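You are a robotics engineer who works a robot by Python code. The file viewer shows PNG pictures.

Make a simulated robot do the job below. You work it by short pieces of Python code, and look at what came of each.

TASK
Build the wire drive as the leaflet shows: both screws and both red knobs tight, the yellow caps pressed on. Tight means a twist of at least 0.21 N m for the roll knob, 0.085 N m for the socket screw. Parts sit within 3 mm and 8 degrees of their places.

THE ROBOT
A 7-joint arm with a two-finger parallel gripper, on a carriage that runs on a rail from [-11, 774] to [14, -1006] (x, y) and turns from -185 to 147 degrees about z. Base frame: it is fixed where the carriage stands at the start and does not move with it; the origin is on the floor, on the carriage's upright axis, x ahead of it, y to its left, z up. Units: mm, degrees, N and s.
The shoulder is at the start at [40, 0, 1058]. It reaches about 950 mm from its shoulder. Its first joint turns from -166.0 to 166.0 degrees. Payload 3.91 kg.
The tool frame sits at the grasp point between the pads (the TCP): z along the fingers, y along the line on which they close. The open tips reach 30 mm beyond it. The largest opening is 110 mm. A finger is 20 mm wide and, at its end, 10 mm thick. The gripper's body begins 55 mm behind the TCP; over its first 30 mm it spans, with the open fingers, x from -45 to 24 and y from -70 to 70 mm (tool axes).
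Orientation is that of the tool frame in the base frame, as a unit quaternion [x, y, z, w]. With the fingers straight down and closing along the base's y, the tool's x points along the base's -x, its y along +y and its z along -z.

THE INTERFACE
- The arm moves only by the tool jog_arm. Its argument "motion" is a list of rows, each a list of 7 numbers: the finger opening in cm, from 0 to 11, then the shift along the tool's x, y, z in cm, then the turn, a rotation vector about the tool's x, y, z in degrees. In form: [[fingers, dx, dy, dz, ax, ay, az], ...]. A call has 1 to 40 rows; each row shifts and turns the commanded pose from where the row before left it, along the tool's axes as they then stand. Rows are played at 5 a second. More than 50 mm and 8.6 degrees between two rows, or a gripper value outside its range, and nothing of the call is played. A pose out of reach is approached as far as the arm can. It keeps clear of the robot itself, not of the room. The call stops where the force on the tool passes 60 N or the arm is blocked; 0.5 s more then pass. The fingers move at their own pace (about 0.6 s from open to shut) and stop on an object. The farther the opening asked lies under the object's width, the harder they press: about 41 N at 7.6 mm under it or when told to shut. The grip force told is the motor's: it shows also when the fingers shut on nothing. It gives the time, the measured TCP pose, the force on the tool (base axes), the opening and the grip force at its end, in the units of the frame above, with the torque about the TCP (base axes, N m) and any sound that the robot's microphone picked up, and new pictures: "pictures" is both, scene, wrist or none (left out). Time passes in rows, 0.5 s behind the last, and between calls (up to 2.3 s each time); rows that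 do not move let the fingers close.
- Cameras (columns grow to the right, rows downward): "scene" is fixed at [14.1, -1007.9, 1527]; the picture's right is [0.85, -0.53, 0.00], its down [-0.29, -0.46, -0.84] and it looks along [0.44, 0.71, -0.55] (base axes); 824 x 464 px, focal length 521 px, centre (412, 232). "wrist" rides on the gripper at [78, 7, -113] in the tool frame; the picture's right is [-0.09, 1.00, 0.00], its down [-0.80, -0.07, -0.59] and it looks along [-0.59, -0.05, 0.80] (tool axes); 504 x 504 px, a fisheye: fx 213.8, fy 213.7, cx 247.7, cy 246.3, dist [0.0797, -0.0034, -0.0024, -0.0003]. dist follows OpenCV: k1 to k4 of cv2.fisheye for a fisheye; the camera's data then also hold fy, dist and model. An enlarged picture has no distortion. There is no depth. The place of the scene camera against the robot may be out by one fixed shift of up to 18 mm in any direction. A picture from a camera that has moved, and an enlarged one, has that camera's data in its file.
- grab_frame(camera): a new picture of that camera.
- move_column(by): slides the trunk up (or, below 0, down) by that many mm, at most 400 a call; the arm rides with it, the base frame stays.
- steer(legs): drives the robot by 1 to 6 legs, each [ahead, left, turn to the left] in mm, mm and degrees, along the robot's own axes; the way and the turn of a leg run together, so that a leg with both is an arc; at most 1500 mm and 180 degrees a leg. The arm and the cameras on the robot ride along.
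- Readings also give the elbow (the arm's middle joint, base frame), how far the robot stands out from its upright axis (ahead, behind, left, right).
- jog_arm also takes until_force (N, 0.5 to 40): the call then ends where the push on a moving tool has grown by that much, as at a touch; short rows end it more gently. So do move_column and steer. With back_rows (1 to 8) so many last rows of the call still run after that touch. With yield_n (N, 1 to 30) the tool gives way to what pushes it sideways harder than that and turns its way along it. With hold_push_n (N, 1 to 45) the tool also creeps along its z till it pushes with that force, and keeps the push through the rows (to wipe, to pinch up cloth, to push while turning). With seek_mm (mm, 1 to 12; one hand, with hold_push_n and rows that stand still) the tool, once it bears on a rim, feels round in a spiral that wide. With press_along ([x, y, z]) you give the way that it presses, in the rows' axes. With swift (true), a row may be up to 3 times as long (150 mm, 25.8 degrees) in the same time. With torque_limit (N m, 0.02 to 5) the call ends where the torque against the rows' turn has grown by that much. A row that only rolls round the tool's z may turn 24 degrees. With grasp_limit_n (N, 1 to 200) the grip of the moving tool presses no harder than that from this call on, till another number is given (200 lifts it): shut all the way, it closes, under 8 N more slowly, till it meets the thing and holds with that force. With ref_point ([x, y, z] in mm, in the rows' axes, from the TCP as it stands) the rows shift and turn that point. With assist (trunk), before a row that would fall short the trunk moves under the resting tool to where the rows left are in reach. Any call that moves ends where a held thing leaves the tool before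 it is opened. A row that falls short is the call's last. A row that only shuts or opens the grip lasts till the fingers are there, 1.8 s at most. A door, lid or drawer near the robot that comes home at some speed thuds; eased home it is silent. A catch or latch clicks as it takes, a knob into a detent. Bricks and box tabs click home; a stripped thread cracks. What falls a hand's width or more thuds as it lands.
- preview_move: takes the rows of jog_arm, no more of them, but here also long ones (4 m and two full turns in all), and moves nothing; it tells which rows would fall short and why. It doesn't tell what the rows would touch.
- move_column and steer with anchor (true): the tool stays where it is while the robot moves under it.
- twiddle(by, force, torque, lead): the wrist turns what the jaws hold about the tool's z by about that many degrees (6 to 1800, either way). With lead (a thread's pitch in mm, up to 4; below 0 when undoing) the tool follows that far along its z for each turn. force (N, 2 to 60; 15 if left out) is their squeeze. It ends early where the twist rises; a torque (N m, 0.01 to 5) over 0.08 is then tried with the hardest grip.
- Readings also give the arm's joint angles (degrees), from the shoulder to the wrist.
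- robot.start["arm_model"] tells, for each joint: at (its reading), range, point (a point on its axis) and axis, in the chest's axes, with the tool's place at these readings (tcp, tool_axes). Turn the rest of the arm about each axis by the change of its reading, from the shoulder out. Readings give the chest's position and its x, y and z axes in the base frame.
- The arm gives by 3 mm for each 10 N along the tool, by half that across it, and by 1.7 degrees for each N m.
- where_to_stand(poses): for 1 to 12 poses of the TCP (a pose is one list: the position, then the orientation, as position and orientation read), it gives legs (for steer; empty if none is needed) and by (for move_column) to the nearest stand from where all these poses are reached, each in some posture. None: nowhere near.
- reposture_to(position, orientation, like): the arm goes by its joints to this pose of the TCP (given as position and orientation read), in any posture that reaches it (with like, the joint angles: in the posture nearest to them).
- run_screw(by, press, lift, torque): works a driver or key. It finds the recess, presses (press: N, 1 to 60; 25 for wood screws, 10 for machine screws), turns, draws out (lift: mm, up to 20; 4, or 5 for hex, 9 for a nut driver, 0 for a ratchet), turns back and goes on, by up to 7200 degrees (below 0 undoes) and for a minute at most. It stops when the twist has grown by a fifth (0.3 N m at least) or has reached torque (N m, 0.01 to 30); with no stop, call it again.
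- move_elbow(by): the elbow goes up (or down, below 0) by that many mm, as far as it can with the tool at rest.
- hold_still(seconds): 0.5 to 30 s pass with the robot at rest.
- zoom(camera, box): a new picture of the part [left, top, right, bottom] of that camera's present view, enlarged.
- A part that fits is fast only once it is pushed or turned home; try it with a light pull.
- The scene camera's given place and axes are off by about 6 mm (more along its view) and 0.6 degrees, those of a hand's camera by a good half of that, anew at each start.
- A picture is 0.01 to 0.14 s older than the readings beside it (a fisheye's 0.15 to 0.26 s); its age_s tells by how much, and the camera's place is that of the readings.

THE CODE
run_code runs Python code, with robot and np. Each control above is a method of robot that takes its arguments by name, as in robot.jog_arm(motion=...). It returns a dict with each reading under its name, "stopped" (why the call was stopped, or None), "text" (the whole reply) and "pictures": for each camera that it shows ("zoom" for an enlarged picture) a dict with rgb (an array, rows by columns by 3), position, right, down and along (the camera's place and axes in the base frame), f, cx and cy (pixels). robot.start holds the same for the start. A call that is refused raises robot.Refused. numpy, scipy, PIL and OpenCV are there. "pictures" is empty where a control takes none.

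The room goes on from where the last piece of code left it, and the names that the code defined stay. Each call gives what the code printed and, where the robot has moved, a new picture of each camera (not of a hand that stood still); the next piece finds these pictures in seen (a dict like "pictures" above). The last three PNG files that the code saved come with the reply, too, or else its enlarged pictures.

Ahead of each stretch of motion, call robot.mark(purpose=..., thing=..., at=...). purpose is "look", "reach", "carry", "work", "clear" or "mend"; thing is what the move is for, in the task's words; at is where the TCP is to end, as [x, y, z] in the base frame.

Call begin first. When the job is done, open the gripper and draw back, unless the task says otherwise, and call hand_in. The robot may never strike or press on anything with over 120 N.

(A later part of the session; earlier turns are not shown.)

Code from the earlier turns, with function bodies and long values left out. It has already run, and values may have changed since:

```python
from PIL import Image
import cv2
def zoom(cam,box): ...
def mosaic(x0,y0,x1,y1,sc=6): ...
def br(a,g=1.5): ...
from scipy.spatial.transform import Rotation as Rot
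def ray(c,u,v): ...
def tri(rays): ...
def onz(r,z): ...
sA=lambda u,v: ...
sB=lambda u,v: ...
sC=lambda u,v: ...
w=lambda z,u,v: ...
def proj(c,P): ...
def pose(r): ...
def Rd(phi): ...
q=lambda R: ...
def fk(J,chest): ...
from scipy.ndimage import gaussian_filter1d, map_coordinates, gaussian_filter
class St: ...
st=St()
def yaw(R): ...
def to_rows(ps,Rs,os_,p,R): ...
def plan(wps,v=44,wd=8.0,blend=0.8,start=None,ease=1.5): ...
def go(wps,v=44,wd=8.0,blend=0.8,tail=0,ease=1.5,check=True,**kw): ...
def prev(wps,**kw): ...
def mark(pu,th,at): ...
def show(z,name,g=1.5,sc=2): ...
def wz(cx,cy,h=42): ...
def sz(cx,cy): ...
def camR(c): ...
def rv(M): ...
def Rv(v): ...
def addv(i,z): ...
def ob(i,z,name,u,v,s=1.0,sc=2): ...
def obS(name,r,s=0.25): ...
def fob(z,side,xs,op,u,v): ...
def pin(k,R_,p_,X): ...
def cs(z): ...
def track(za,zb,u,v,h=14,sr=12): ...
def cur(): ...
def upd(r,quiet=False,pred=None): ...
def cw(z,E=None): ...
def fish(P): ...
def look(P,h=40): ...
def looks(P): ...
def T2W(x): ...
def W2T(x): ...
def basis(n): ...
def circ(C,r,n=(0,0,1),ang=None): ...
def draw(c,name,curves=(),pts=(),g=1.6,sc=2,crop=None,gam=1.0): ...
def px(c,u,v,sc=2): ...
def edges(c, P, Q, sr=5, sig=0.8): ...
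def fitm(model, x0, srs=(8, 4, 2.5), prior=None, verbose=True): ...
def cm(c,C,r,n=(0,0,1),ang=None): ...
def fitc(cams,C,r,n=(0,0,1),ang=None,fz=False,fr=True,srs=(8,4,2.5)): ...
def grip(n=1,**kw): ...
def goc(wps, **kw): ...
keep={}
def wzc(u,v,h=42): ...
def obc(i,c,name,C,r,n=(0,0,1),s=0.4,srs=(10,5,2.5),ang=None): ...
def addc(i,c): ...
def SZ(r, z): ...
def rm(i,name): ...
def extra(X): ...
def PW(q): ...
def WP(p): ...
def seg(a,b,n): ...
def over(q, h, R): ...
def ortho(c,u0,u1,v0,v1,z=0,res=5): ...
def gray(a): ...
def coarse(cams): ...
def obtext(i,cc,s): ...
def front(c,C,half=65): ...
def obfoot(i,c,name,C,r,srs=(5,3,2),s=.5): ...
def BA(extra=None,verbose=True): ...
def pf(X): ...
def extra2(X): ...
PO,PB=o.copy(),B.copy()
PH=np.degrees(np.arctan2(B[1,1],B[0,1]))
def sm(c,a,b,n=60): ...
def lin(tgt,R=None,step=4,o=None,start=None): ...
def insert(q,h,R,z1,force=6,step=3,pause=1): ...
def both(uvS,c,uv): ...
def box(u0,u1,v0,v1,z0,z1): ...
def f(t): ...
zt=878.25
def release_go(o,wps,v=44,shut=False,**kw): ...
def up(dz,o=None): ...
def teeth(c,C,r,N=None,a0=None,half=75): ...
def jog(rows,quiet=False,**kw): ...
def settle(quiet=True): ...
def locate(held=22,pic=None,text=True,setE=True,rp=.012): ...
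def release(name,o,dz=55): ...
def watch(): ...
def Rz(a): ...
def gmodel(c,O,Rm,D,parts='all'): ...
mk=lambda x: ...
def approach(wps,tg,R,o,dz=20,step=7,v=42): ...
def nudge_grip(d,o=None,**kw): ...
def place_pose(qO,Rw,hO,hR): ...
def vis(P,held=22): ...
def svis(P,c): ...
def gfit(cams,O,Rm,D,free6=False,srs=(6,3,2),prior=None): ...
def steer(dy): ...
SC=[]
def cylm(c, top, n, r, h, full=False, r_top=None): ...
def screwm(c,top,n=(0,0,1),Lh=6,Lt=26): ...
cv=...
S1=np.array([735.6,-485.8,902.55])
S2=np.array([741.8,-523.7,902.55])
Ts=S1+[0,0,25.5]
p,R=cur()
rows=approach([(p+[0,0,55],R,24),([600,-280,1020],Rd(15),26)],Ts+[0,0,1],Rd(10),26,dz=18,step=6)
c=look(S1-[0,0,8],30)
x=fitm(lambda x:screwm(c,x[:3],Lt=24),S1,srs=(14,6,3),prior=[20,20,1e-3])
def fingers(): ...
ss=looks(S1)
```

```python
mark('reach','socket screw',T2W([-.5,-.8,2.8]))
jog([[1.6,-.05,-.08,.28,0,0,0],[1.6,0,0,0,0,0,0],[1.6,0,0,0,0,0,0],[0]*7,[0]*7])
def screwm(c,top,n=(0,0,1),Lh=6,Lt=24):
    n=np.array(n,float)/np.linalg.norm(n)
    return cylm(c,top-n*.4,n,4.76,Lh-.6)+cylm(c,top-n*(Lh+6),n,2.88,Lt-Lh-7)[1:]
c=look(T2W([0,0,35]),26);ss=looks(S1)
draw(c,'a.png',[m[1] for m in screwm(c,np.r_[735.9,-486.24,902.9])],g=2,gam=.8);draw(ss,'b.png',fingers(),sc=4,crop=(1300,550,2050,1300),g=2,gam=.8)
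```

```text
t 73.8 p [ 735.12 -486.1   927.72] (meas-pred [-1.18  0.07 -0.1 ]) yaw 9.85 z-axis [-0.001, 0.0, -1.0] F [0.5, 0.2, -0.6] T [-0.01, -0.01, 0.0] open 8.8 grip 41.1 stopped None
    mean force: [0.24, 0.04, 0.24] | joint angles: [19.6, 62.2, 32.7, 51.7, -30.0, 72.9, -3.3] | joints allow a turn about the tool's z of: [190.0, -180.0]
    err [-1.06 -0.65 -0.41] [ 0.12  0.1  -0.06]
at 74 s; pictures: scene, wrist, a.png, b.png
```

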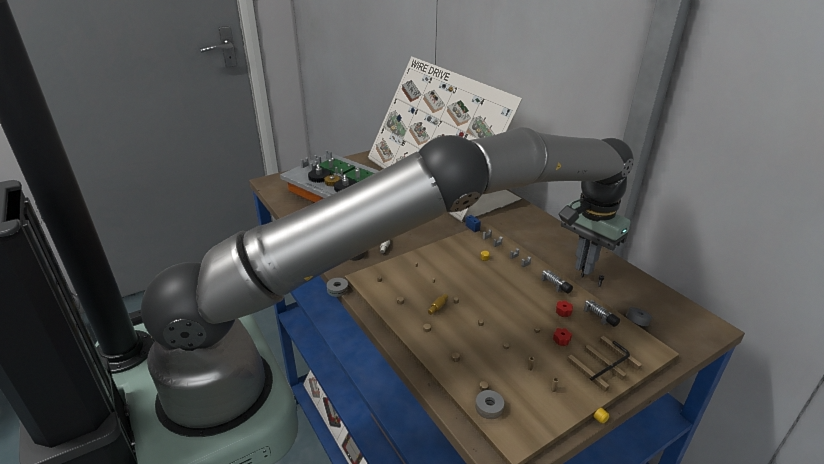

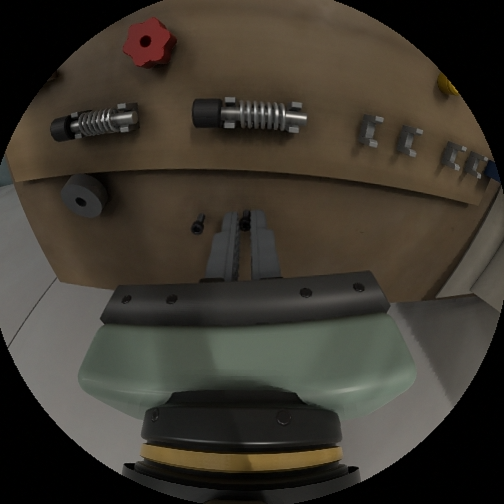

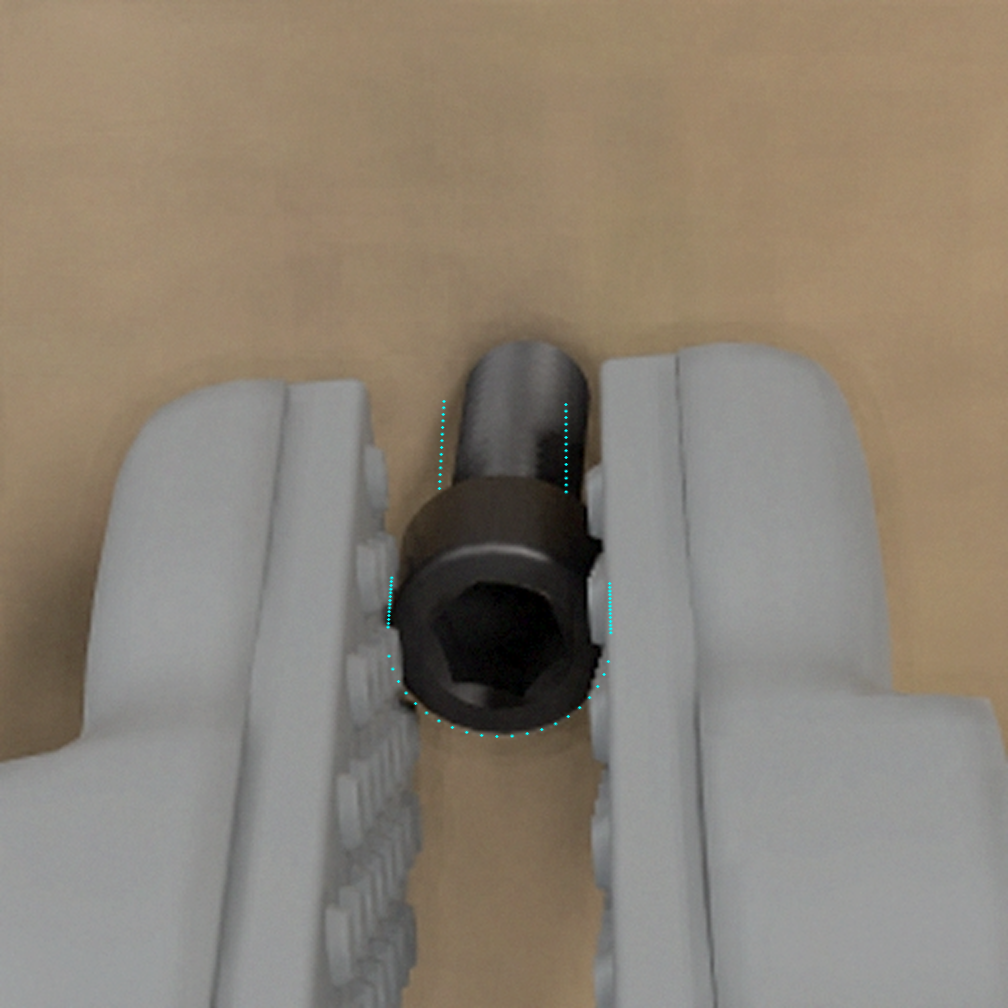

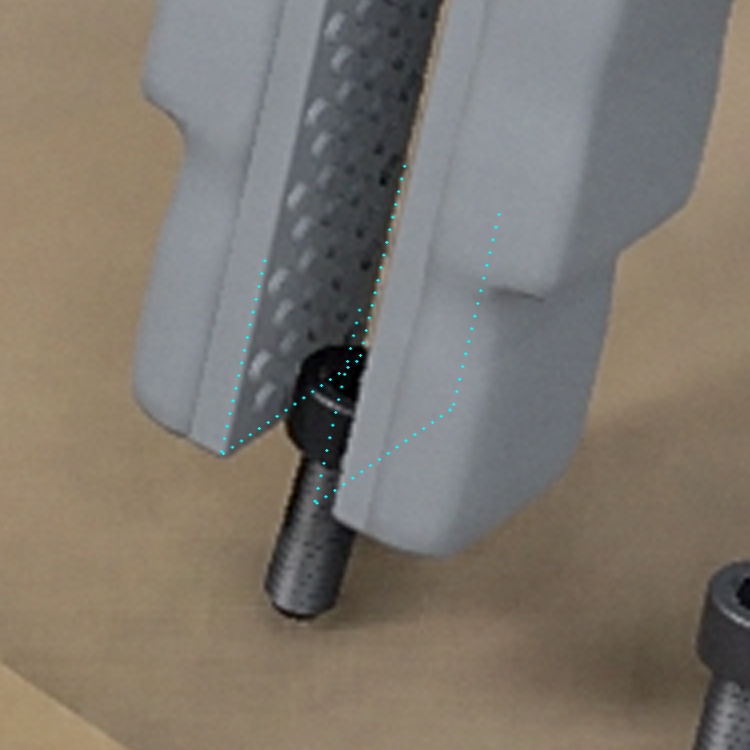

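```python
hs=np.array([-.5,-.1,49.2]);Rs=Rd(PH)
qS=[-44.8,75.2];pt=over(qS+[12+6],hs,Rs);p,R=cur()
mark('carry','socket screw',pt-[0,0,18])
rows,o=plan([(p+[0,0,45],R,0),([600,-250,1030],Rd(16),0),(pt+[0,-25,42],Rs,0),(pt+[0,0,28],Rs,0),(pt,Rs,0)],ease=2.5)
print(robot.preview_move(motion=rows)['text']);jog(rows)
settle();locate(held=0)
def sfit(cams,top,n,prior=(3,3,.3,.1,.1),srs=(14,6,3)):
    p,R=cur()
    def vm(c,P): return vis(P,0) if 'E' in c else svis(P,c)
    def full(c,t,n): 
        n=np.array(n)/np.linalg.norm(n);a,b=basis(n);d=c['position']-t;a0=np.degrees(np.arctan2(d@b,d@a))
        return cylm(c,t-n*.4,n,4.76,5.4)+cylm(c,t-n*(12 if 'E' in c else 9),n,2.88,11.5 if 'E' in c else 14.5)[1:]+[cm(c,t-n*23.6,2.75,n,a0+np.arange(-60,61,10.))]
    ms=[[vm(c,P) for _,P,Q in full(c,top,n)] for c in cams]
    def model(x): return [(c,P[m],Q[m]) for c,mm in zip(cams,ms) for (_,P,Q),m in zip(full(c,top+x[:3],n+np.r_[x[3:],0]),mm) if m.sum()>2]
    x=fitm(model,np.zeros(5),srs,prior=prior);n2=n+np.r_[x[3:],0];n2/=np.linalg.norm(n2)
    return top+x[:3],n2,[[m[1] for m in model(x) if m[0] is c] for c in cams]
c=look(T2W([0,0,42]),26);ss=looks(T2W([0,0,45]))
t_,n_,cv=sfit([c],T2W([-.5,-.1,25]),np.array([0,0,1.]));print(W2T(t_),cur()[1].T@n_,W2T(t_-24*n_),WP(t_-24*n_))
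draw(c,'a.png',cv[0]+[circ(PW([-44.63,74.97,12]),3.28)],g=2,gam=.8);draw(ss,'b.png',[m[1] for m in screwm(ss,t_,n_)],sc=4,crop=(1300,550,2050,1300),g=2,gam=.8)
```

```text
every row is in reach
t 78.2 p [496.57 114.55 993.76] (meas-pred [ 0.13  0.64 -1.2 ]) yaw 20.01 z-axis [0.002, 0.002, -1.0] F [0.0, -0.2, 0.3] T [0.01, 0.01, 0.0] open 8.8 grip 40.8 stopped None
    joint angles: [-35.5, 58.6, 35.9, 48.6, -30.5, 79.8, 41.8] | joints allow a turn about the tool's z of: [140.0, -220.0]
    err [0.22 0.07 0.1 ] [ 0.23 -0.01 -0.22]
mean F [0.26, 0.19, 0.04] T [0.01, -0.01, 0.03] err [ 0.19  0.06 -0.37] [ 0.23  0.01 -0.22]
locate [-0.2  -0.71 -0.26  0.01  0.01  0.01] ncc 0.99 med [(0, 0.17), (1, 0.17), (2, 0.29), (3, 0.27), (4, 2.45), (5, 0.12), (6, 0.13), (7, 0.33)]
fit [ 0.16 -0.    0.01 -0.03 -0.  ] med res 0.46 out 0.33
[-0.65 -0.16 24.99] [ 0.03  0.01 -1.  ] [-1.33 -0.45 48.98] [-44.46  76.01  16.48]
at 79 s; pictures: scene, wrist, a.png, b.png
```

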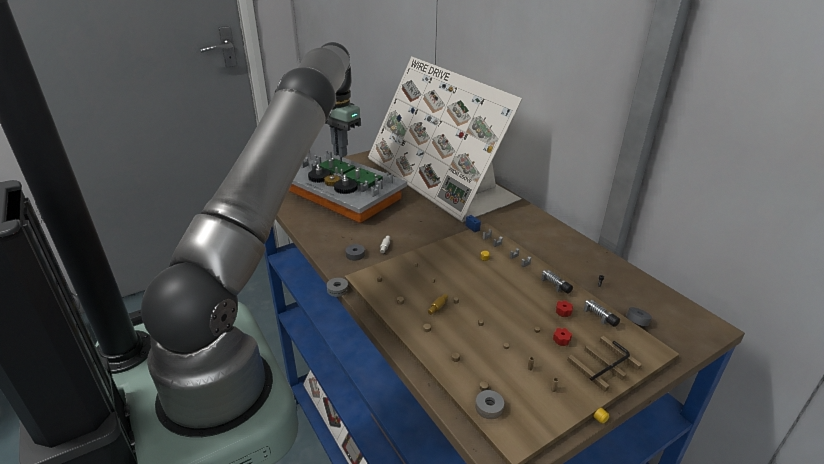

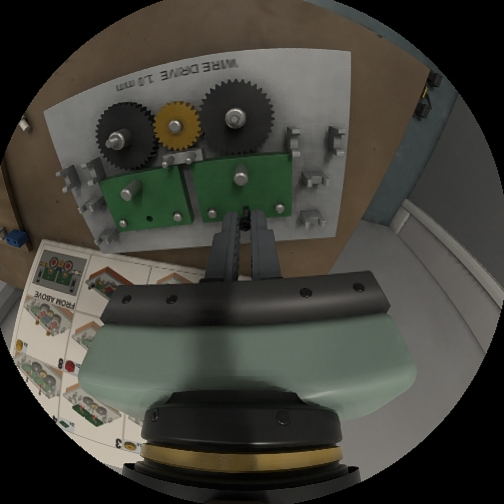

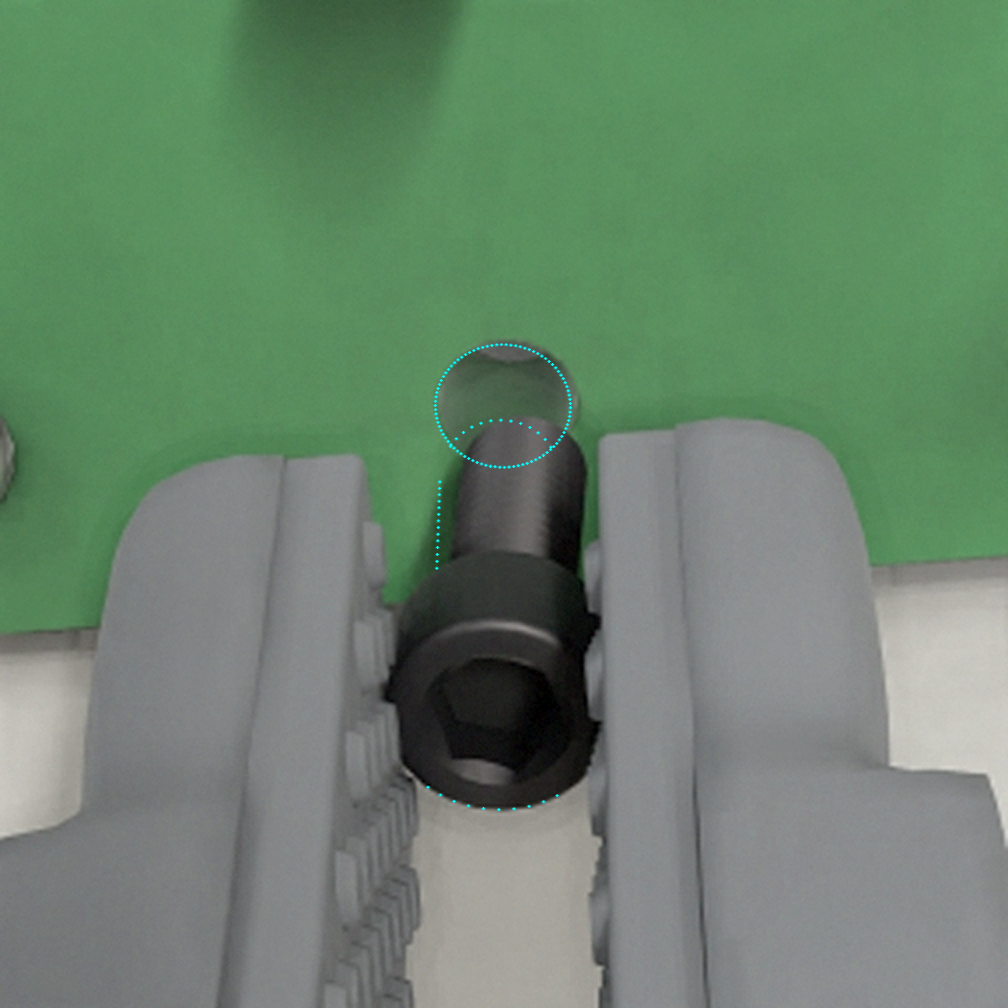

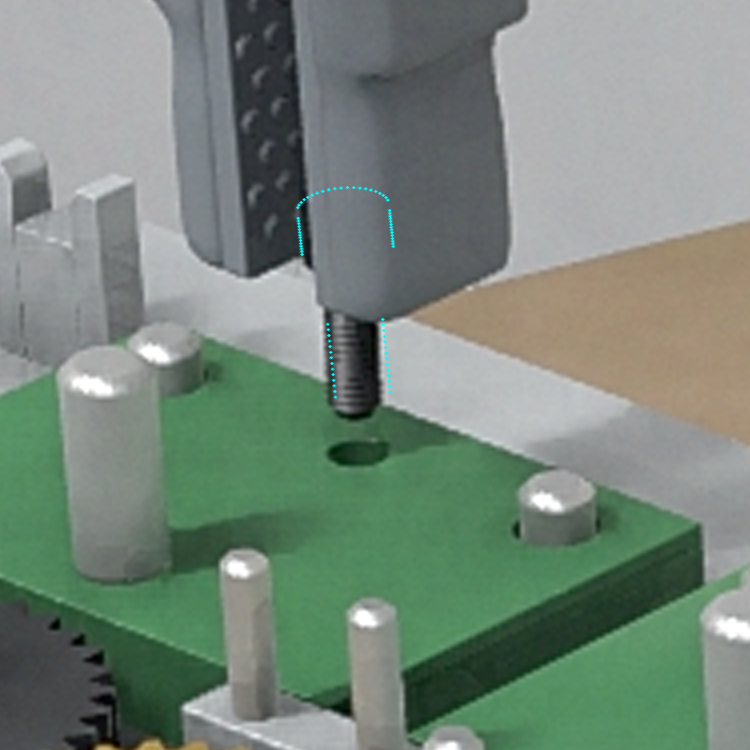

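```python
def sfit(cams,top,n,prior=(3,3,.3,.1,.1),srs=(5,3,2),Lt=24.2):
    def full(c,t,n): 
        n=np.array(n)/np.linalg.norm(n);a,b=basis(n);d=c['position']-t;a0=np.degrees(np.arctan2(d@b,d@a))
        if 'E' in c:
            return [cm(c,t-n*.3,4.7,n,a0+180+np.arange(-45,46,5.)),cm(c,t-n*5.8,4.7,n,a0+np.r_[np.arange(-55,-39,5.),np.arange(40,56,5.)])]+cylm(c,t-n*14,n,2.88,9)[1:]+[cm(c,t-n*(Lt-.9),2.8,n,a0+np.arange(-50,51,10.))]
        return cylm(c,t-n*16,n,2.88,7)[1:]
    def model(x): return [m for c in cams for m in full(c,top+x[:3],n+np.r_[x[3:],0])]
    x=fitm(model,np.zeros(5),srs,prior=prior);n2=n+np.r_[x[3:],0];n2/=np.linalg.norm(n2)
    return top+x[:3],n2,[[m[1] for m in model(x) if m[0] is c] for c in cams]
p,R=cur();n0=R@np.array([0.0,-.05,-1])
for cams in([c],[c,ss]):
    t_,n_,cv=sfit(cams,T2W([-.6,-.1,25]),n0/np.linalg.norm(n0));print(W2T(t_),R.T@n_,W2T(t_-24.2*n_),WP(t_-24.2*n_))
a0=np.degrees(np.arctan2(*(c['position']-PW([-45,75,12]))[1::-1]))
Hh,rh=fitc([c],PW([-44.8,74.9,12]),3.28,ang=a0+np.arange(-100,101,5.),srs=(5,3));print(WP(Hh))
Hs,rh=fitc([ss],PW([-44.8,74.9,12]),3.28,srs=(3,2));print(WP(Hs))
draw(c,'a.png',cv[0]+[circ(Hh,3.28)],g=2,gam=.8,crop=(250,280,750,860));draw(ss,'b.png',cv[1]+[circ(Hh,3.28)],sc=4,crop=(1450,750,1850,1100),g=2,gam=.8)
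```

```text
fit [-2.04 -0.66  3.4  -0.04 -0.  ] med res 0.16 out 0.03
[ 1.54 -0.01 21.6 ] [ 0.04 -0.04 -1.  ] [ 0.55  0.95 45.76] [-45.86  74.14  19.69]
fit [ 0.13 -0.16  0.07 -0.02 -0.  ] med res 0.24 out 0.02
[-0.66 -0.29 24.93] [ 0.02 -0.05 -1.  ] [-1.07  0.81 49.1 ] [-45.73  75.76  16.35]
fit [496.67 113.97 939.7    3.42] med res 0.19 out 0.02
[-44.85  74.92  12.  ]
fit [496.75 113.85 939.7    3.18] med res 0.10 out 0.00
[-44.71  74.95  12.  ]
at 79 s; pictures: a.png, b.png
```

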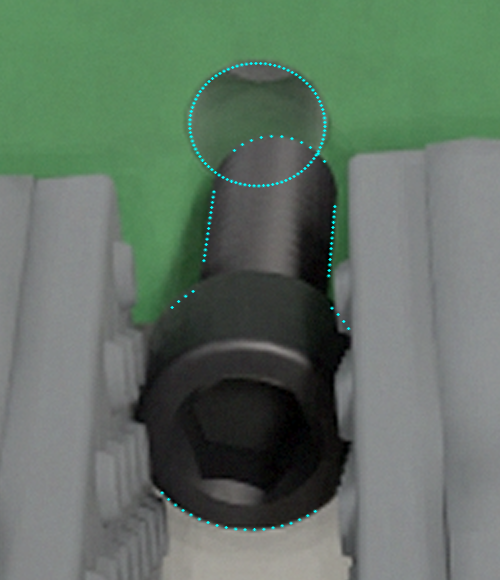

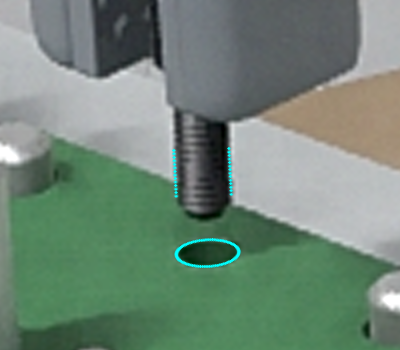

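```python
hs=W2T(t_-24.2*n_);ns=R.T@n_
def align(n_w,target=np.array([0,0,1.])):
    ax=np.cross(n_w,target);return Rot.from_rotvec(ax/np.linalg.norm(ax)*np.arcsin(np.linalg.norm(ax))).as_matrix()
Rs=align(n_)@R
jog(lin(over([-44.85,75.0,14],hs,Rs),Rs,1.5));settle();locate(held=0)
c=look(T2W([0,0,42]),26);ss=looks(T2W([0,0,45]));p,R=cur()
t_,n_,cv=sfit([c,ss],T2W(hs+24.2*ns),R@ns);print(W2T(t_),n_,W2T(t_-24.2*n_),WP(t_-24.2*n_))
Hh,rh=fitc([c],PW([-44.85,74.9,12]),3.42,ang=a0+np.arange(-90,91,5.),srs=(5,3),fr=False);print(WP(Hh))
draw(c,'a.png',cv[0]+[circ(Hh,3.42)],g=2,gam=.8,crop=(250,280,750,860));draw(ss,'b.png',cv[1]+[circ(Hh,3.28)],sc=4,crop=(1450,750,1850,1100),g=2,gam=.8)
```

```text
t 79.9 p [495.84 115.15 991.44] (meas-pred [-0.35 -0.2   1.19]) yaw 20.02 z-axis [-0.001, -0.057, -0.998] F [-0.5, 0.2, -0.9] T [0.02, 0.03, 0.0] open 8.7 grip 41.4 stopped None
    joint angles: [-37.8, 60.7, 34.5, 44.1, -31.4, 84.4, 41.3] | joints allow a turn about the tool's z of: [140.0, -220.0]
    err [-0.35 -0.85  0.74] [-0.24  0.04 -0.25]
mean F [0.12, 0.17, -0.44] T [0.01, -0.01, 0.0] err [-0.6  -0.53  0.61] [-0.26  0.09 -0.2 ]
locate [-0.19 -0.37 -0.78  0.01  0.   -0.01] ncc 0.99 med [(0, 0.12), (1, 0.16), (2, 0.22), (3, 0.03), (4, 0.71), (5, 0.26), (6, 0.17), (7, 0.45)]
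fit [-0.01 -0.01  0.   -0.    0.  ] med res 0.21 out 0.07
[-0.66 -0.3  24.93] [0.   0.01 1.  ] [-1.07  0.8  49.1 ] [-44.37  74.08  14.13]
fit [496.67 114.01 939.7    3.42] med res 0.21 out 0.12
[-44.89  74.93  12.  ]
at 80 s; pictures: scene, wrist, a.png, b.png
```

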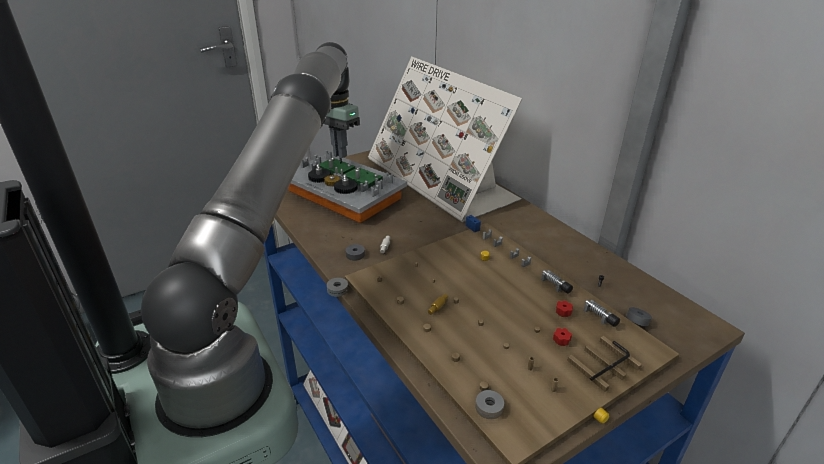

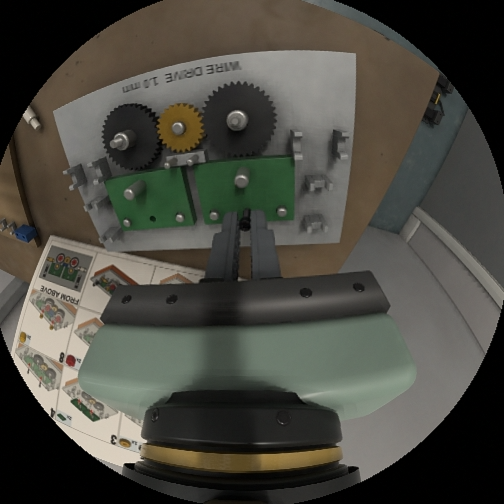

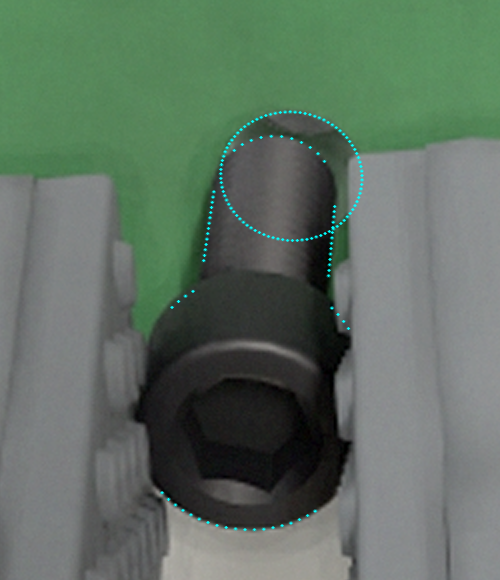

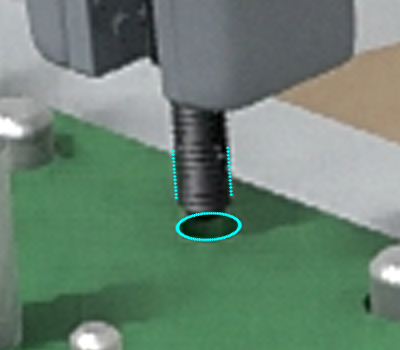

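```python
Rs=align(n_)@R
insert([-44.88,75.05],hs,Rs,-1.5,force=4,step=2,pause=2)
settle();locate(held=0);print(WP(T2W(hs)))
c=look(T2W([0,0,36]),26);ss=looks(T2W([0,0,35]));p,R=cur()
draw(c,'a.png',[m[1] for m in screwm(c,T2W(hs+24.2*ns),R@ns)]+[circ(Hh,3.42)],g=2,gam=.8,crop=(250,230,750,860));draw(ss,'b.png',sc=4,crop=(1400,700,1900,1150),g=2,gam=.8)
```

```text
t 83.4 p [495.6  116.1  976.29] (meas-pred None) yaw 20.09 z-axis [-0.002, -0.043, -0.999] F [-0.2, 0.9, -1.6] T [0.06, -0.06, 0.0] open 8.7 grip 41.1 stopped stopped in row 12: the force on the tool changed by as much as was asked; the commanded pose now lies on the row's line, as far along as the tool got
    joint angles: [-37.2, 61.0, 34.4, 46.1, -31.2, 81.6, 41.7] | joints allow a turn about the tool's z of: [140.0, -220.0] | stopped in row 12: the force on the tool changed by as much as was asked; the commanded pose now lies on the row's line, as far along as the tool got
    err [0. 0. 0.] [0. 0. 0.]
held at [-46.08  74.9   -0.51]
mean F [0.52, 0.77, -0.85] T [0.05, -0.07, -0.03] err [-0.04 -0.03 -0.03] [-0.01  0.04 -0.04]
locate [ 0.56 -0.74 -1.13  0.    0.   -0.  ] ncc 0.98 med [(0, 0.15), (1, 0.16), (2, 0.21), (3, 0.07), (4, 2.58), (5, 0.32), (6, 0.18), (7, 0.43)]
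[-45.2   75.1   -1.67]
at 84 s; pictures: scene, wrist, a.png, b.png
```

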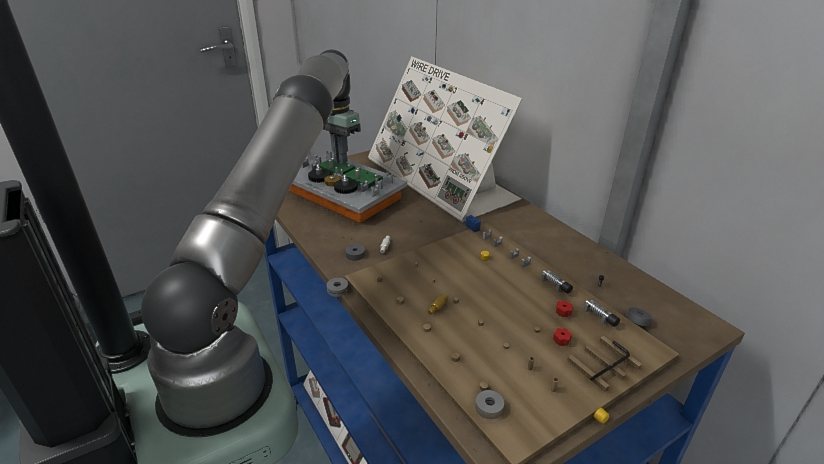

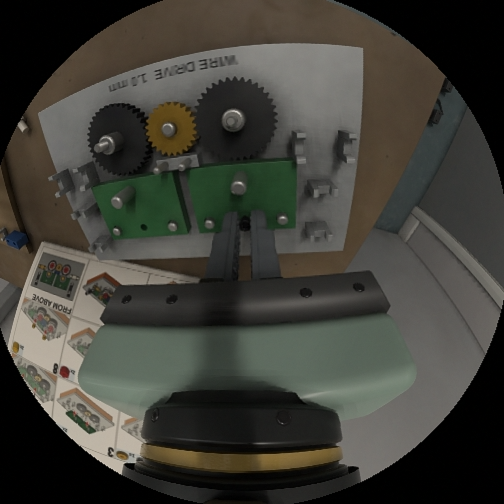

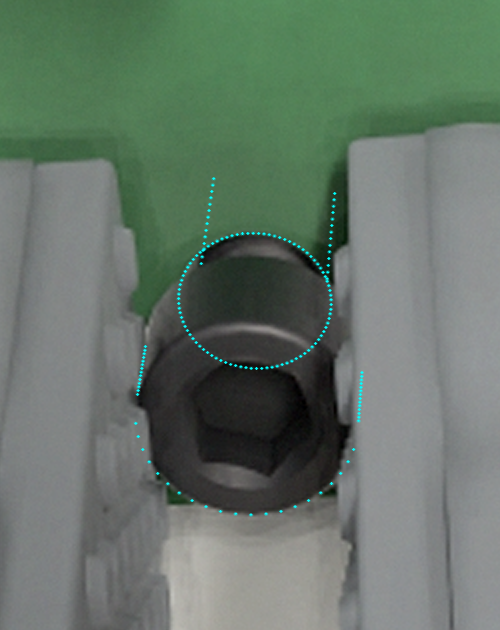

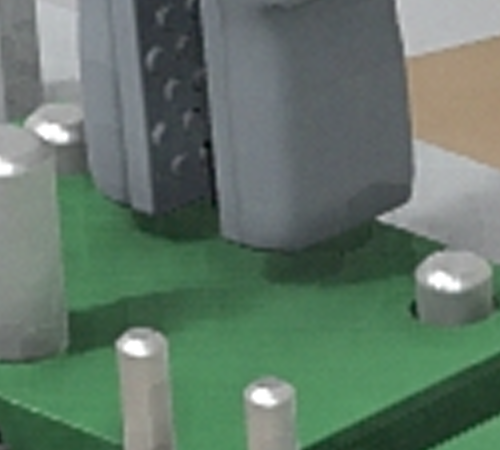

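```python
top=T2W(hs+24.2*ns);print(WP(top))
tg=PW([-44.92,75.35,WP(top)[2]+25.0])
mark('work','socket screw',tg-[0,0,4.5])
st.open=16;jog([[1.6,0,0,0,0,0,0]]+lin(tg,Rd(PH),3))
settle();locate(held=0);print(WP(cur()[0]))
def headfit(q,z0,pic='a.png'):
    c=look(PW([q[0],q[1],z0]),24);ss=looks(PW([q[0],q[1],z0]))
    def md(x): return [cm(c,x[:3]-[0,0,.3],4.72,ang=front(c,x[:3],60)+180)]+cylm(c,x[:3]-[0,0,.4],(0,0,1),4.76,5.4)[1:]
    x=fitm(md,PW([q[0],q[1],z0]),srs=(10,5,3),prior=[20,20,1e-3],verbose=False)
    r=ray(c,*proj(c,x)[0]);dv=r[1]@PB;pv=WP(r[0]);t=(q[1]-pv[1])/dv[1] if abs(dv[1])>abs(dv[0]) else (q[0]-pv[0])/dv[0];Q=pv+dv*t
    print('head on axis',Q,'in tool',W2T(PW(Q)))
    Image.fromarray(np.hstack([draw(c,None,[m[1] for m in md(x)],g=2.2,gam=.75,crop=(200,200,800,800)),draw(ss,None,sc=4,crop=(1350,630,1950,1230),g=2,gam=.8)])).save(pic);return Q
Q=headfit([-44.92,75.2],WP(top)[2])
```

```text
[-45.05  75.11  22.53]
t 84.8 p [496.99 114.3  975.4 ] (meas-pred [-0.11  0.21  0.32]) yaw 20.11 z-axis [-0.0, 0.0, -1.0] F [-0.4, -0.3, 0.7] T [-0.01, 0.02, -0.01] open 15.5 grip 0.0 stopped None
    joint angles: [-35.3, 59.4, 35.2, 50.0, -30.5, 77.8, 42.0] | joints allow a turn about the tool's z of: [140.0, -220.0]
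    err [ 0.42 -0.55 -0.84] [ 0.    0.06 -0.11]
mean F [0.21, -0.15, -0.07] T [0.03, 0.01, 0.02] err [ 0.82 -0.69 -0.73] [ 0.06  0.07 -0.17]
locate [-0.62 -0.52 -0.22  0.01  0.01  0.01] ncc 0.98 med [(0, 0.18), (1, 0.09), (2, 0.38), (3, 0.32), (5, 0.16), (6, 0.32), (7, 0.45)]
[-44.67  74.76  47.64]
head on axis [-44.95  75.2   22.24] in tool [-0.44  0.25 25.4 ]
at 85 s; pictures: scene, wrist, a.png
```

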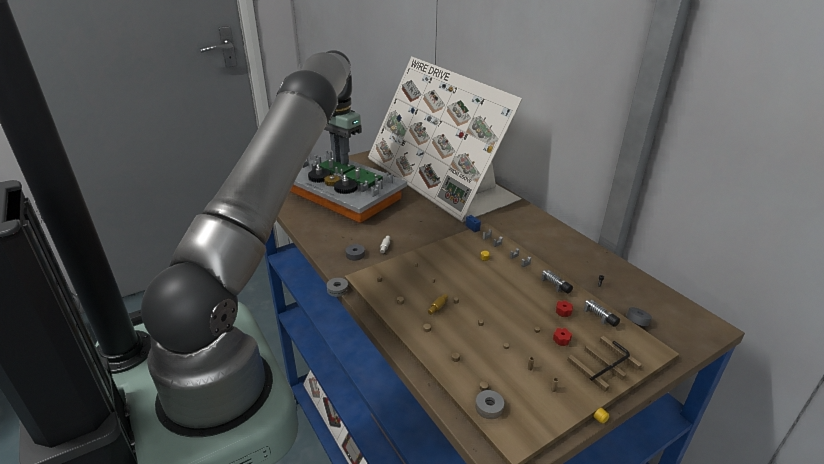

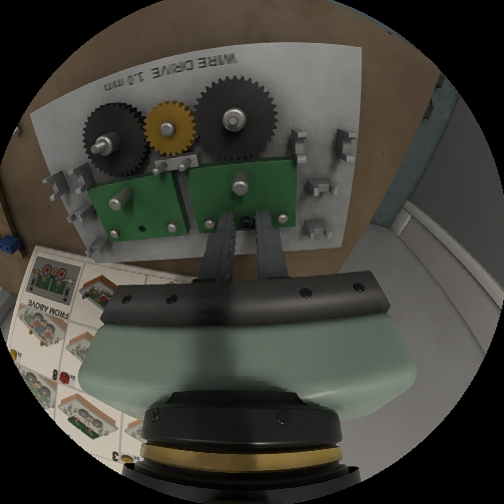

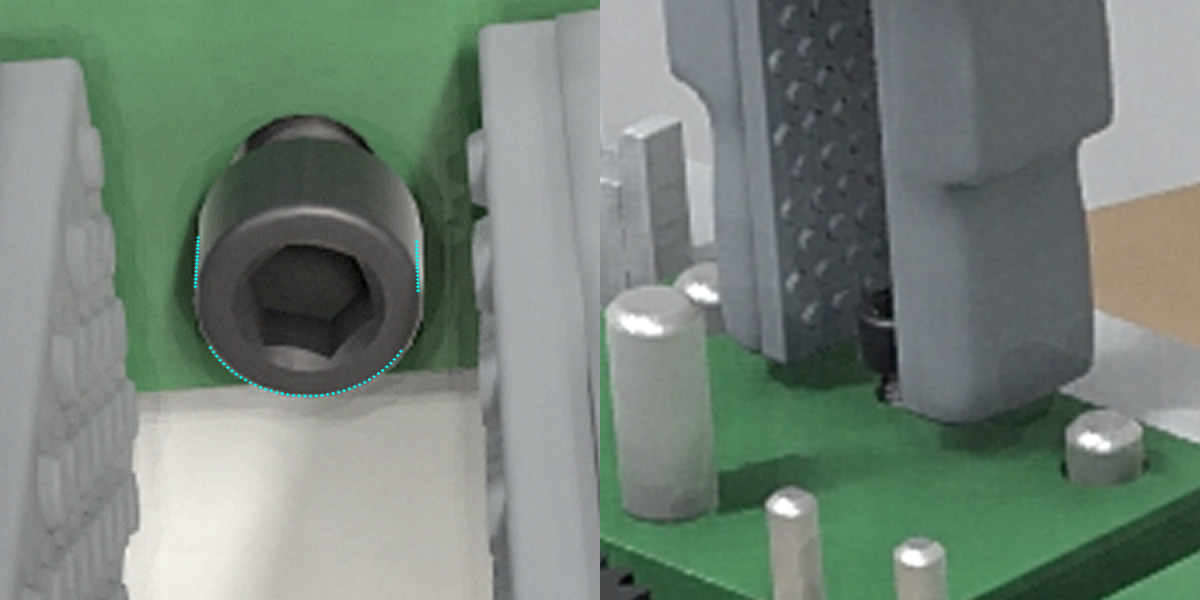

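```python
def tw(**kw):
    r=robot.twiddle(**kw);upd(r);st.cmd=(cur()[0].copy(),cur()[1].copy());st.open=r['opening'];return r
jog([[1.6,-.05,.025,0,0,0,0]],quiet=True)
tw(by=720,lead=1.0,force=20,torque=0.14)
settle();locate(held=0);print(WP(cur()[0]));Q=headfit([-44.92,75.35],20.5)
```

```text
t 128.2 p [495.71 114.34 973.15] (meas-pred None) yaw 19.43 z-axis [-0.011, -0.004, -1.0] F [-0.6, 0.2, 0.3] T [0.0, 0.04, 0.02] open 16.5 grip 0.1 stopped None
    mean force: [0.27, 0.27, -0.16] | joint angles: [-44.0, 56.7, 12.8, 49.2, -10.6, 75.6, 34.4] | fingers rolled: 720.0 | strokes: 6
mean F [-0.27, -0.03, 0.21] T [-0.05, 0.0, -0.02] err [-0.    0.    0.05] [0. 0. 0.]
locate [ 0.22 -0.13  0.01  0.01  0.01 -0.01] ncc 0.99 med [(0, 0.17), (1, 0.13), (2, 0.61), (3, 0.08), (5, 0.09), (6, 0.47), (7, 0.65)]
[-45.33  74.31  45.5 ]
head on axis [-45.35  75.35  20.7 ] in tool [-1.33  0.03 24.78]
at 129 s; pictures: scene, wrist, a.png
```

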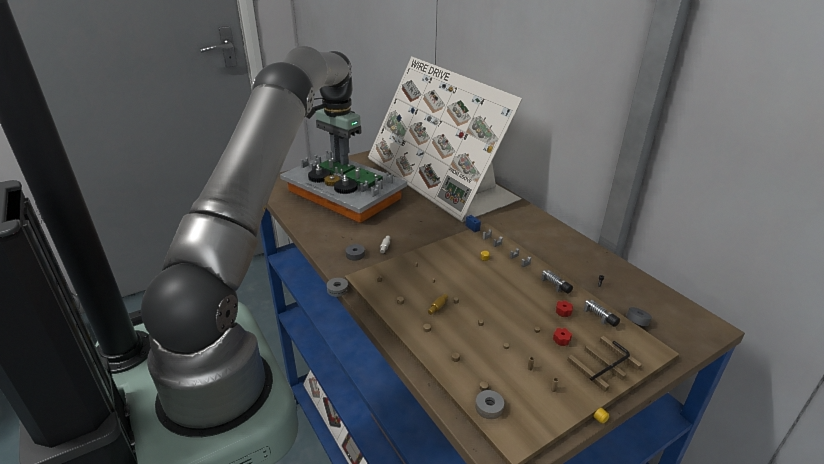

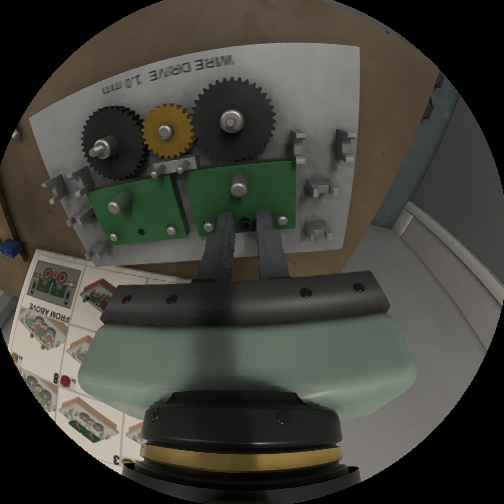

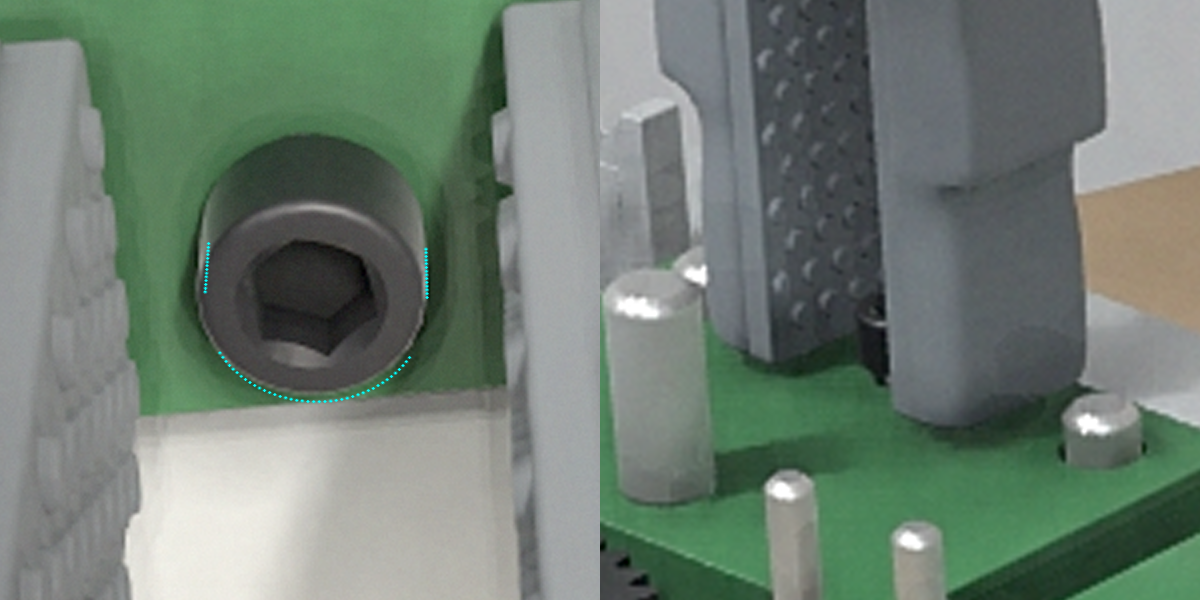

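```python
jog(lin(PW([-45.0,75.4,45.5]),Rd(PH),3),quiet=True)
tw(by=1200,lead=1.0,force=20,torque=0.14)
settle();locate(held=0);print(WP(cur()[0]));Q=headfit([-44.92,75.35],18)
```

```text
t 196.5 p [496.18 116.4  972.99] (meas-pred None) yaw -99.98 z-axis [-0.004, -0.005, -1.0] F [-0.3, 0.0, 0.1] T [0.0, -0.02, 0.03] open 15.7 grip 0.1 stopped None
    mean force: [-0.18, 0.16, 0.06] | joint angles: [-55.9, 57.1, -15.8, 49.1, 13.6, 75.6, 143.4] | fingers rolled: 1200.0 | strokes: 8
mean F [0.24, -0.16, 0.07] T [0.03, 0.0, 0.0] err [-0.   -0.06 -0.09] [-0.01  0.    0.  ]
locate [ 0.32  0.35 -0.09  0.   -0.    0.01] ncc 0.66 med [(0, 1.05), (2, 0.19), (3, 0.19), (6, 0.06), (7, 0.05)]
[-47.49  75.71  45.14]
head on axis [-44.92  74.76  18.43] in tool [-2.54  0.56 26.73]
at 197 s; pictures: scene, wrist, a.png
```

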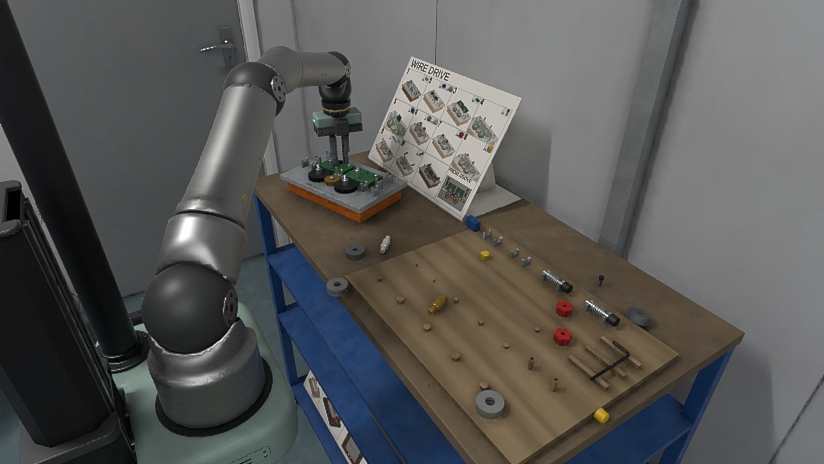

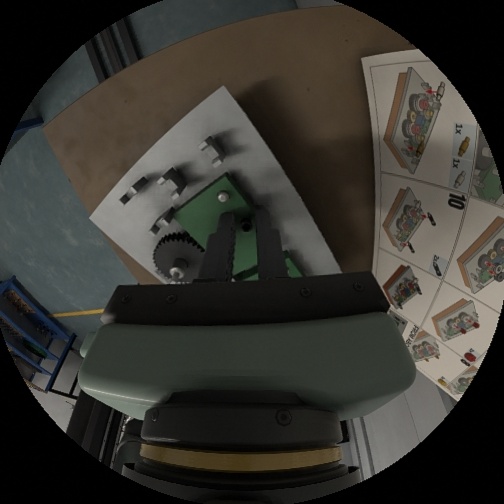

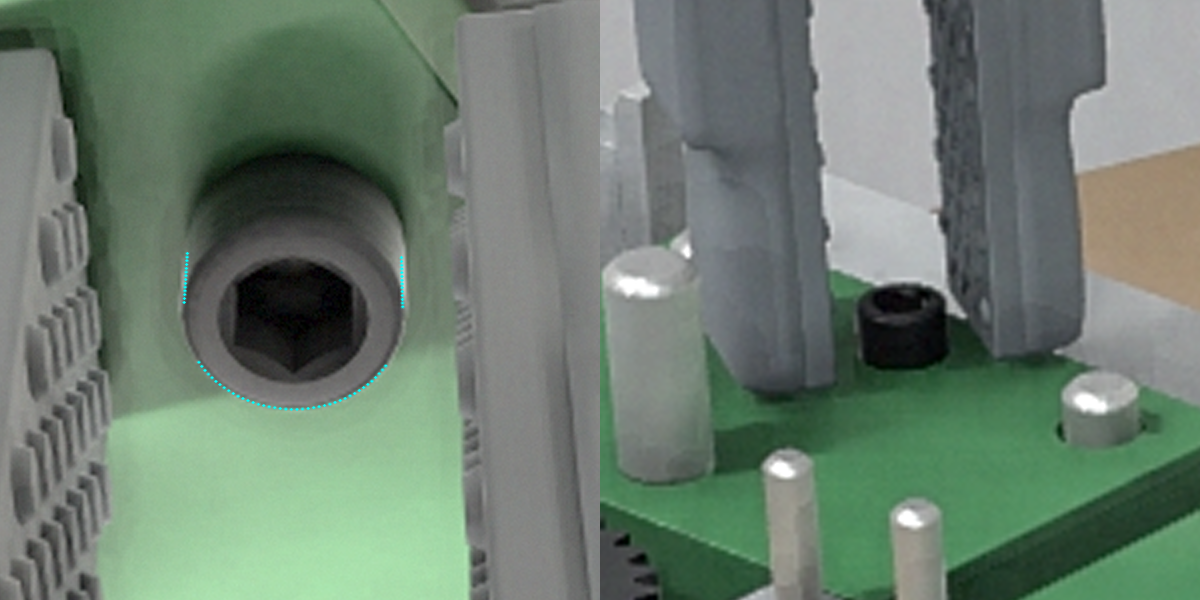

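```python
print(st.r['text']);
def headfit2(q,z0,pic='a.png',scene=True):
    c=look(PW([q[0],q[1],z0]),24);ss=looks(PW([q[0],q[1],z0]))
    def md(x):
        P=x[:3];o=[cm(c,P-[0,0,.3],4.72,ang=front(c,P,60)+180)]+cylm(c,P-[0,0,.4],(0,0,1),4.76,5.4)[1:]+[cm(c,P-[0,0,5.9],4.7,ang=front(c,P,50))]
        if scene: o+=[cm(ss,P-[0,0,.3],4.72,ang=front(ss,P,60)+180)]+cylm(ss,P-[0,0,.4],(0,0,1),4.76,5.4)[1:]+[cm(ss,P-[0,0,5.9],4.7,ang=front(ss,P,50))]
        return o
    x=fitm(md,PW([q[0],q[1],z0]),srs=(8,4,2),prior=[20,20,20 if scene else 1e-3]);print('head',WP(x),'tool',W2T(x))
    Q=WP(x);O=ortho(c,Q[0]-6,Q[0]+6,Q[1]-6,Q[1]+6,Q[2]-.5,50)[::-1]
    g_=gray(O);an=np.radians(np.arange(0,360,2.));prof=np.mean([map_coordinates(g_,[300-50*r*np.sin(an),300+50*r*np.cos(an)],order=1) for r in(2.55,2.65,2.75)],0)
    prof=np.log(prof+3);F=(prof*np.exp(-6j*an)).sum();hexa=(-np.degrees(np.angle(-F))/6)%60;print('hex corner angle %.1f'%hexa,abs(F).round(1))
    O=np.ascontiguousarray(np.clip(255*(O/255*2.6)**.7,0,255).astype(np.uint8))
    for k in range(6): cv2.circle(O,(int(300+145*np.cos(np.radians(hexa+60*k))),int(300-145*np.sin(np.radians(hexa+60*k)))),3,(0,255,255),-1)
    Image.fromarray(np.hstack([O,draw(ss,None,[m[1] for m in md(x) if m[0] is ss],sc=4,crop=(1350,630,1950,1230),g=2,gam=.8)])).save(pic);return Q,hexa
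Q,hx=headfit2([-44.92,75.2],18)
```

```text
time: 197.0
position: [497.1, 116.0, 973.3]
orientation: [0.766, 0.643, -0.003, 0.0]
wrist_force: [0.0, -0.1, -1.1]
mean force: [0.24, -0.16, 0.07]
wrist_torque: [0.03, 0.0, 0.0]
opening: 15.7
grip_force: 0.0
joint angles: [-55.9, 57.1, -15.8, 49.1, 13.6, 75.6, 143.4]
elbow: [243.7, -135.8, 1234.2]
trunk travel left (down, up): [-503.0, 87.0]
robot x, y, heading: [2.5, -409.1, -0.1]
stands out: [550.0, 209.0, 1395.0, 808.0]
chest position: [5.5, -408.9, 1057.7]
chest axes: [[1.0, -0.0015, 0.0], [0.0015, 1.0, 0.0], [0.0, 0.0, 1.0]]
fit [496.67 114.01 945.76] med res 0.28 out 0.20
head [-44.89  74.94  18.06] tool [-2.48  0.73 27.1 ]
hex corner angle 26.0 26.0
at 197 s; pictures: a.png
```

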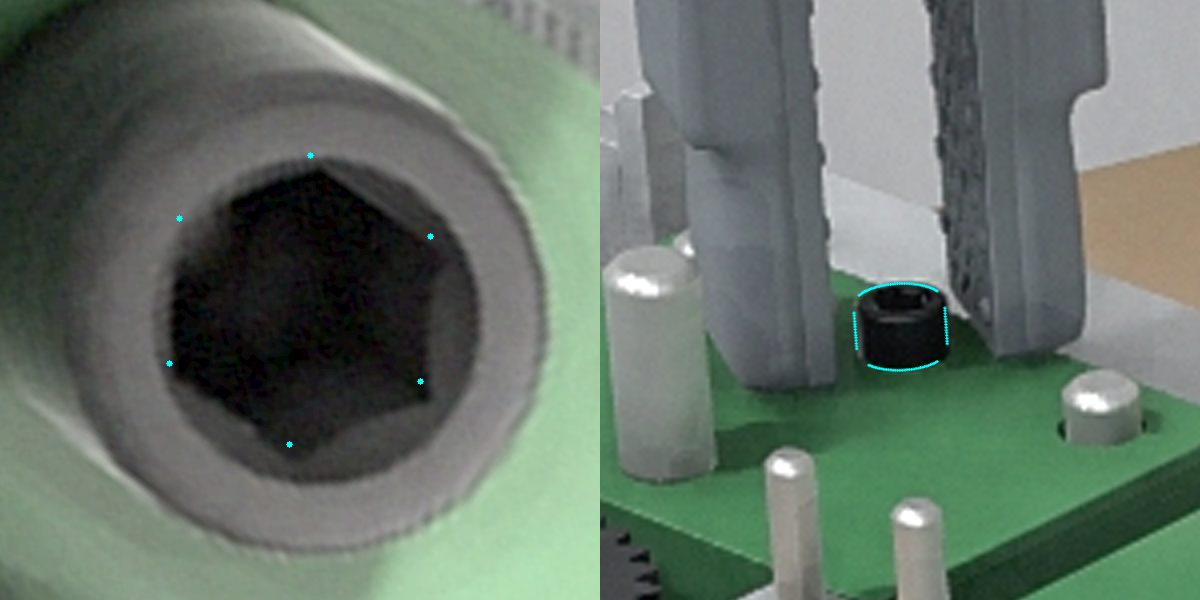

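```python
st.open=16
tg=PW([-44.9,75.05,43.3]);go([(tg,Rd(-10),16)],wd=8.4,ease=1)
settle();locate(held=0);print(WP(cur()[0]));Q,hx=headfit2([-44.9,75.0],18)
```

```text
t 199.7 p [494.66 115.34 972.4 ] (meas-pred [-2.12  1.28  1.4 ]) yaw -9.84 z-axis [-0.001, 0.001, -1.0] F [-3.4, 0.2, 5.3] T [-0.07, 0.1, -0.08] open 15.7 grip 0.3 stopped None
    joint angles: [-49.2, 55.7, 0.6, 50.6, -0.4, 73.8, 59.3] | joints allow a turn about the tool's z of: [120.0, -250.0]
    err [-1.8   1.6   1.25] [0.03 0.08 0.17]
mean F [-3.08, 0.13, 4.96] T [-0.05, 0.04, -0.01] err [-1.    0.84  0.6 ] [0.04 0.23 0.44]
locate [-0.32  0.01 -0.18 -0.01 -0.    0.  ] ncc 0.99 med [(0, 0.11), (1, 0.23), (2, 0.08), (3, 0.05), (4, 0.95), (6, 0.02)]
[-46.29  73.54  44.09]
fit [497.92 114.26 943.87] med res 0.57 out 0.16
head [-44.69  76.19  16.17] tool [-3.21 -0.07 27.9 ]
hex corner angle 24.0 13.1
at 200 s; pictures: scene, wrist, a.png
```

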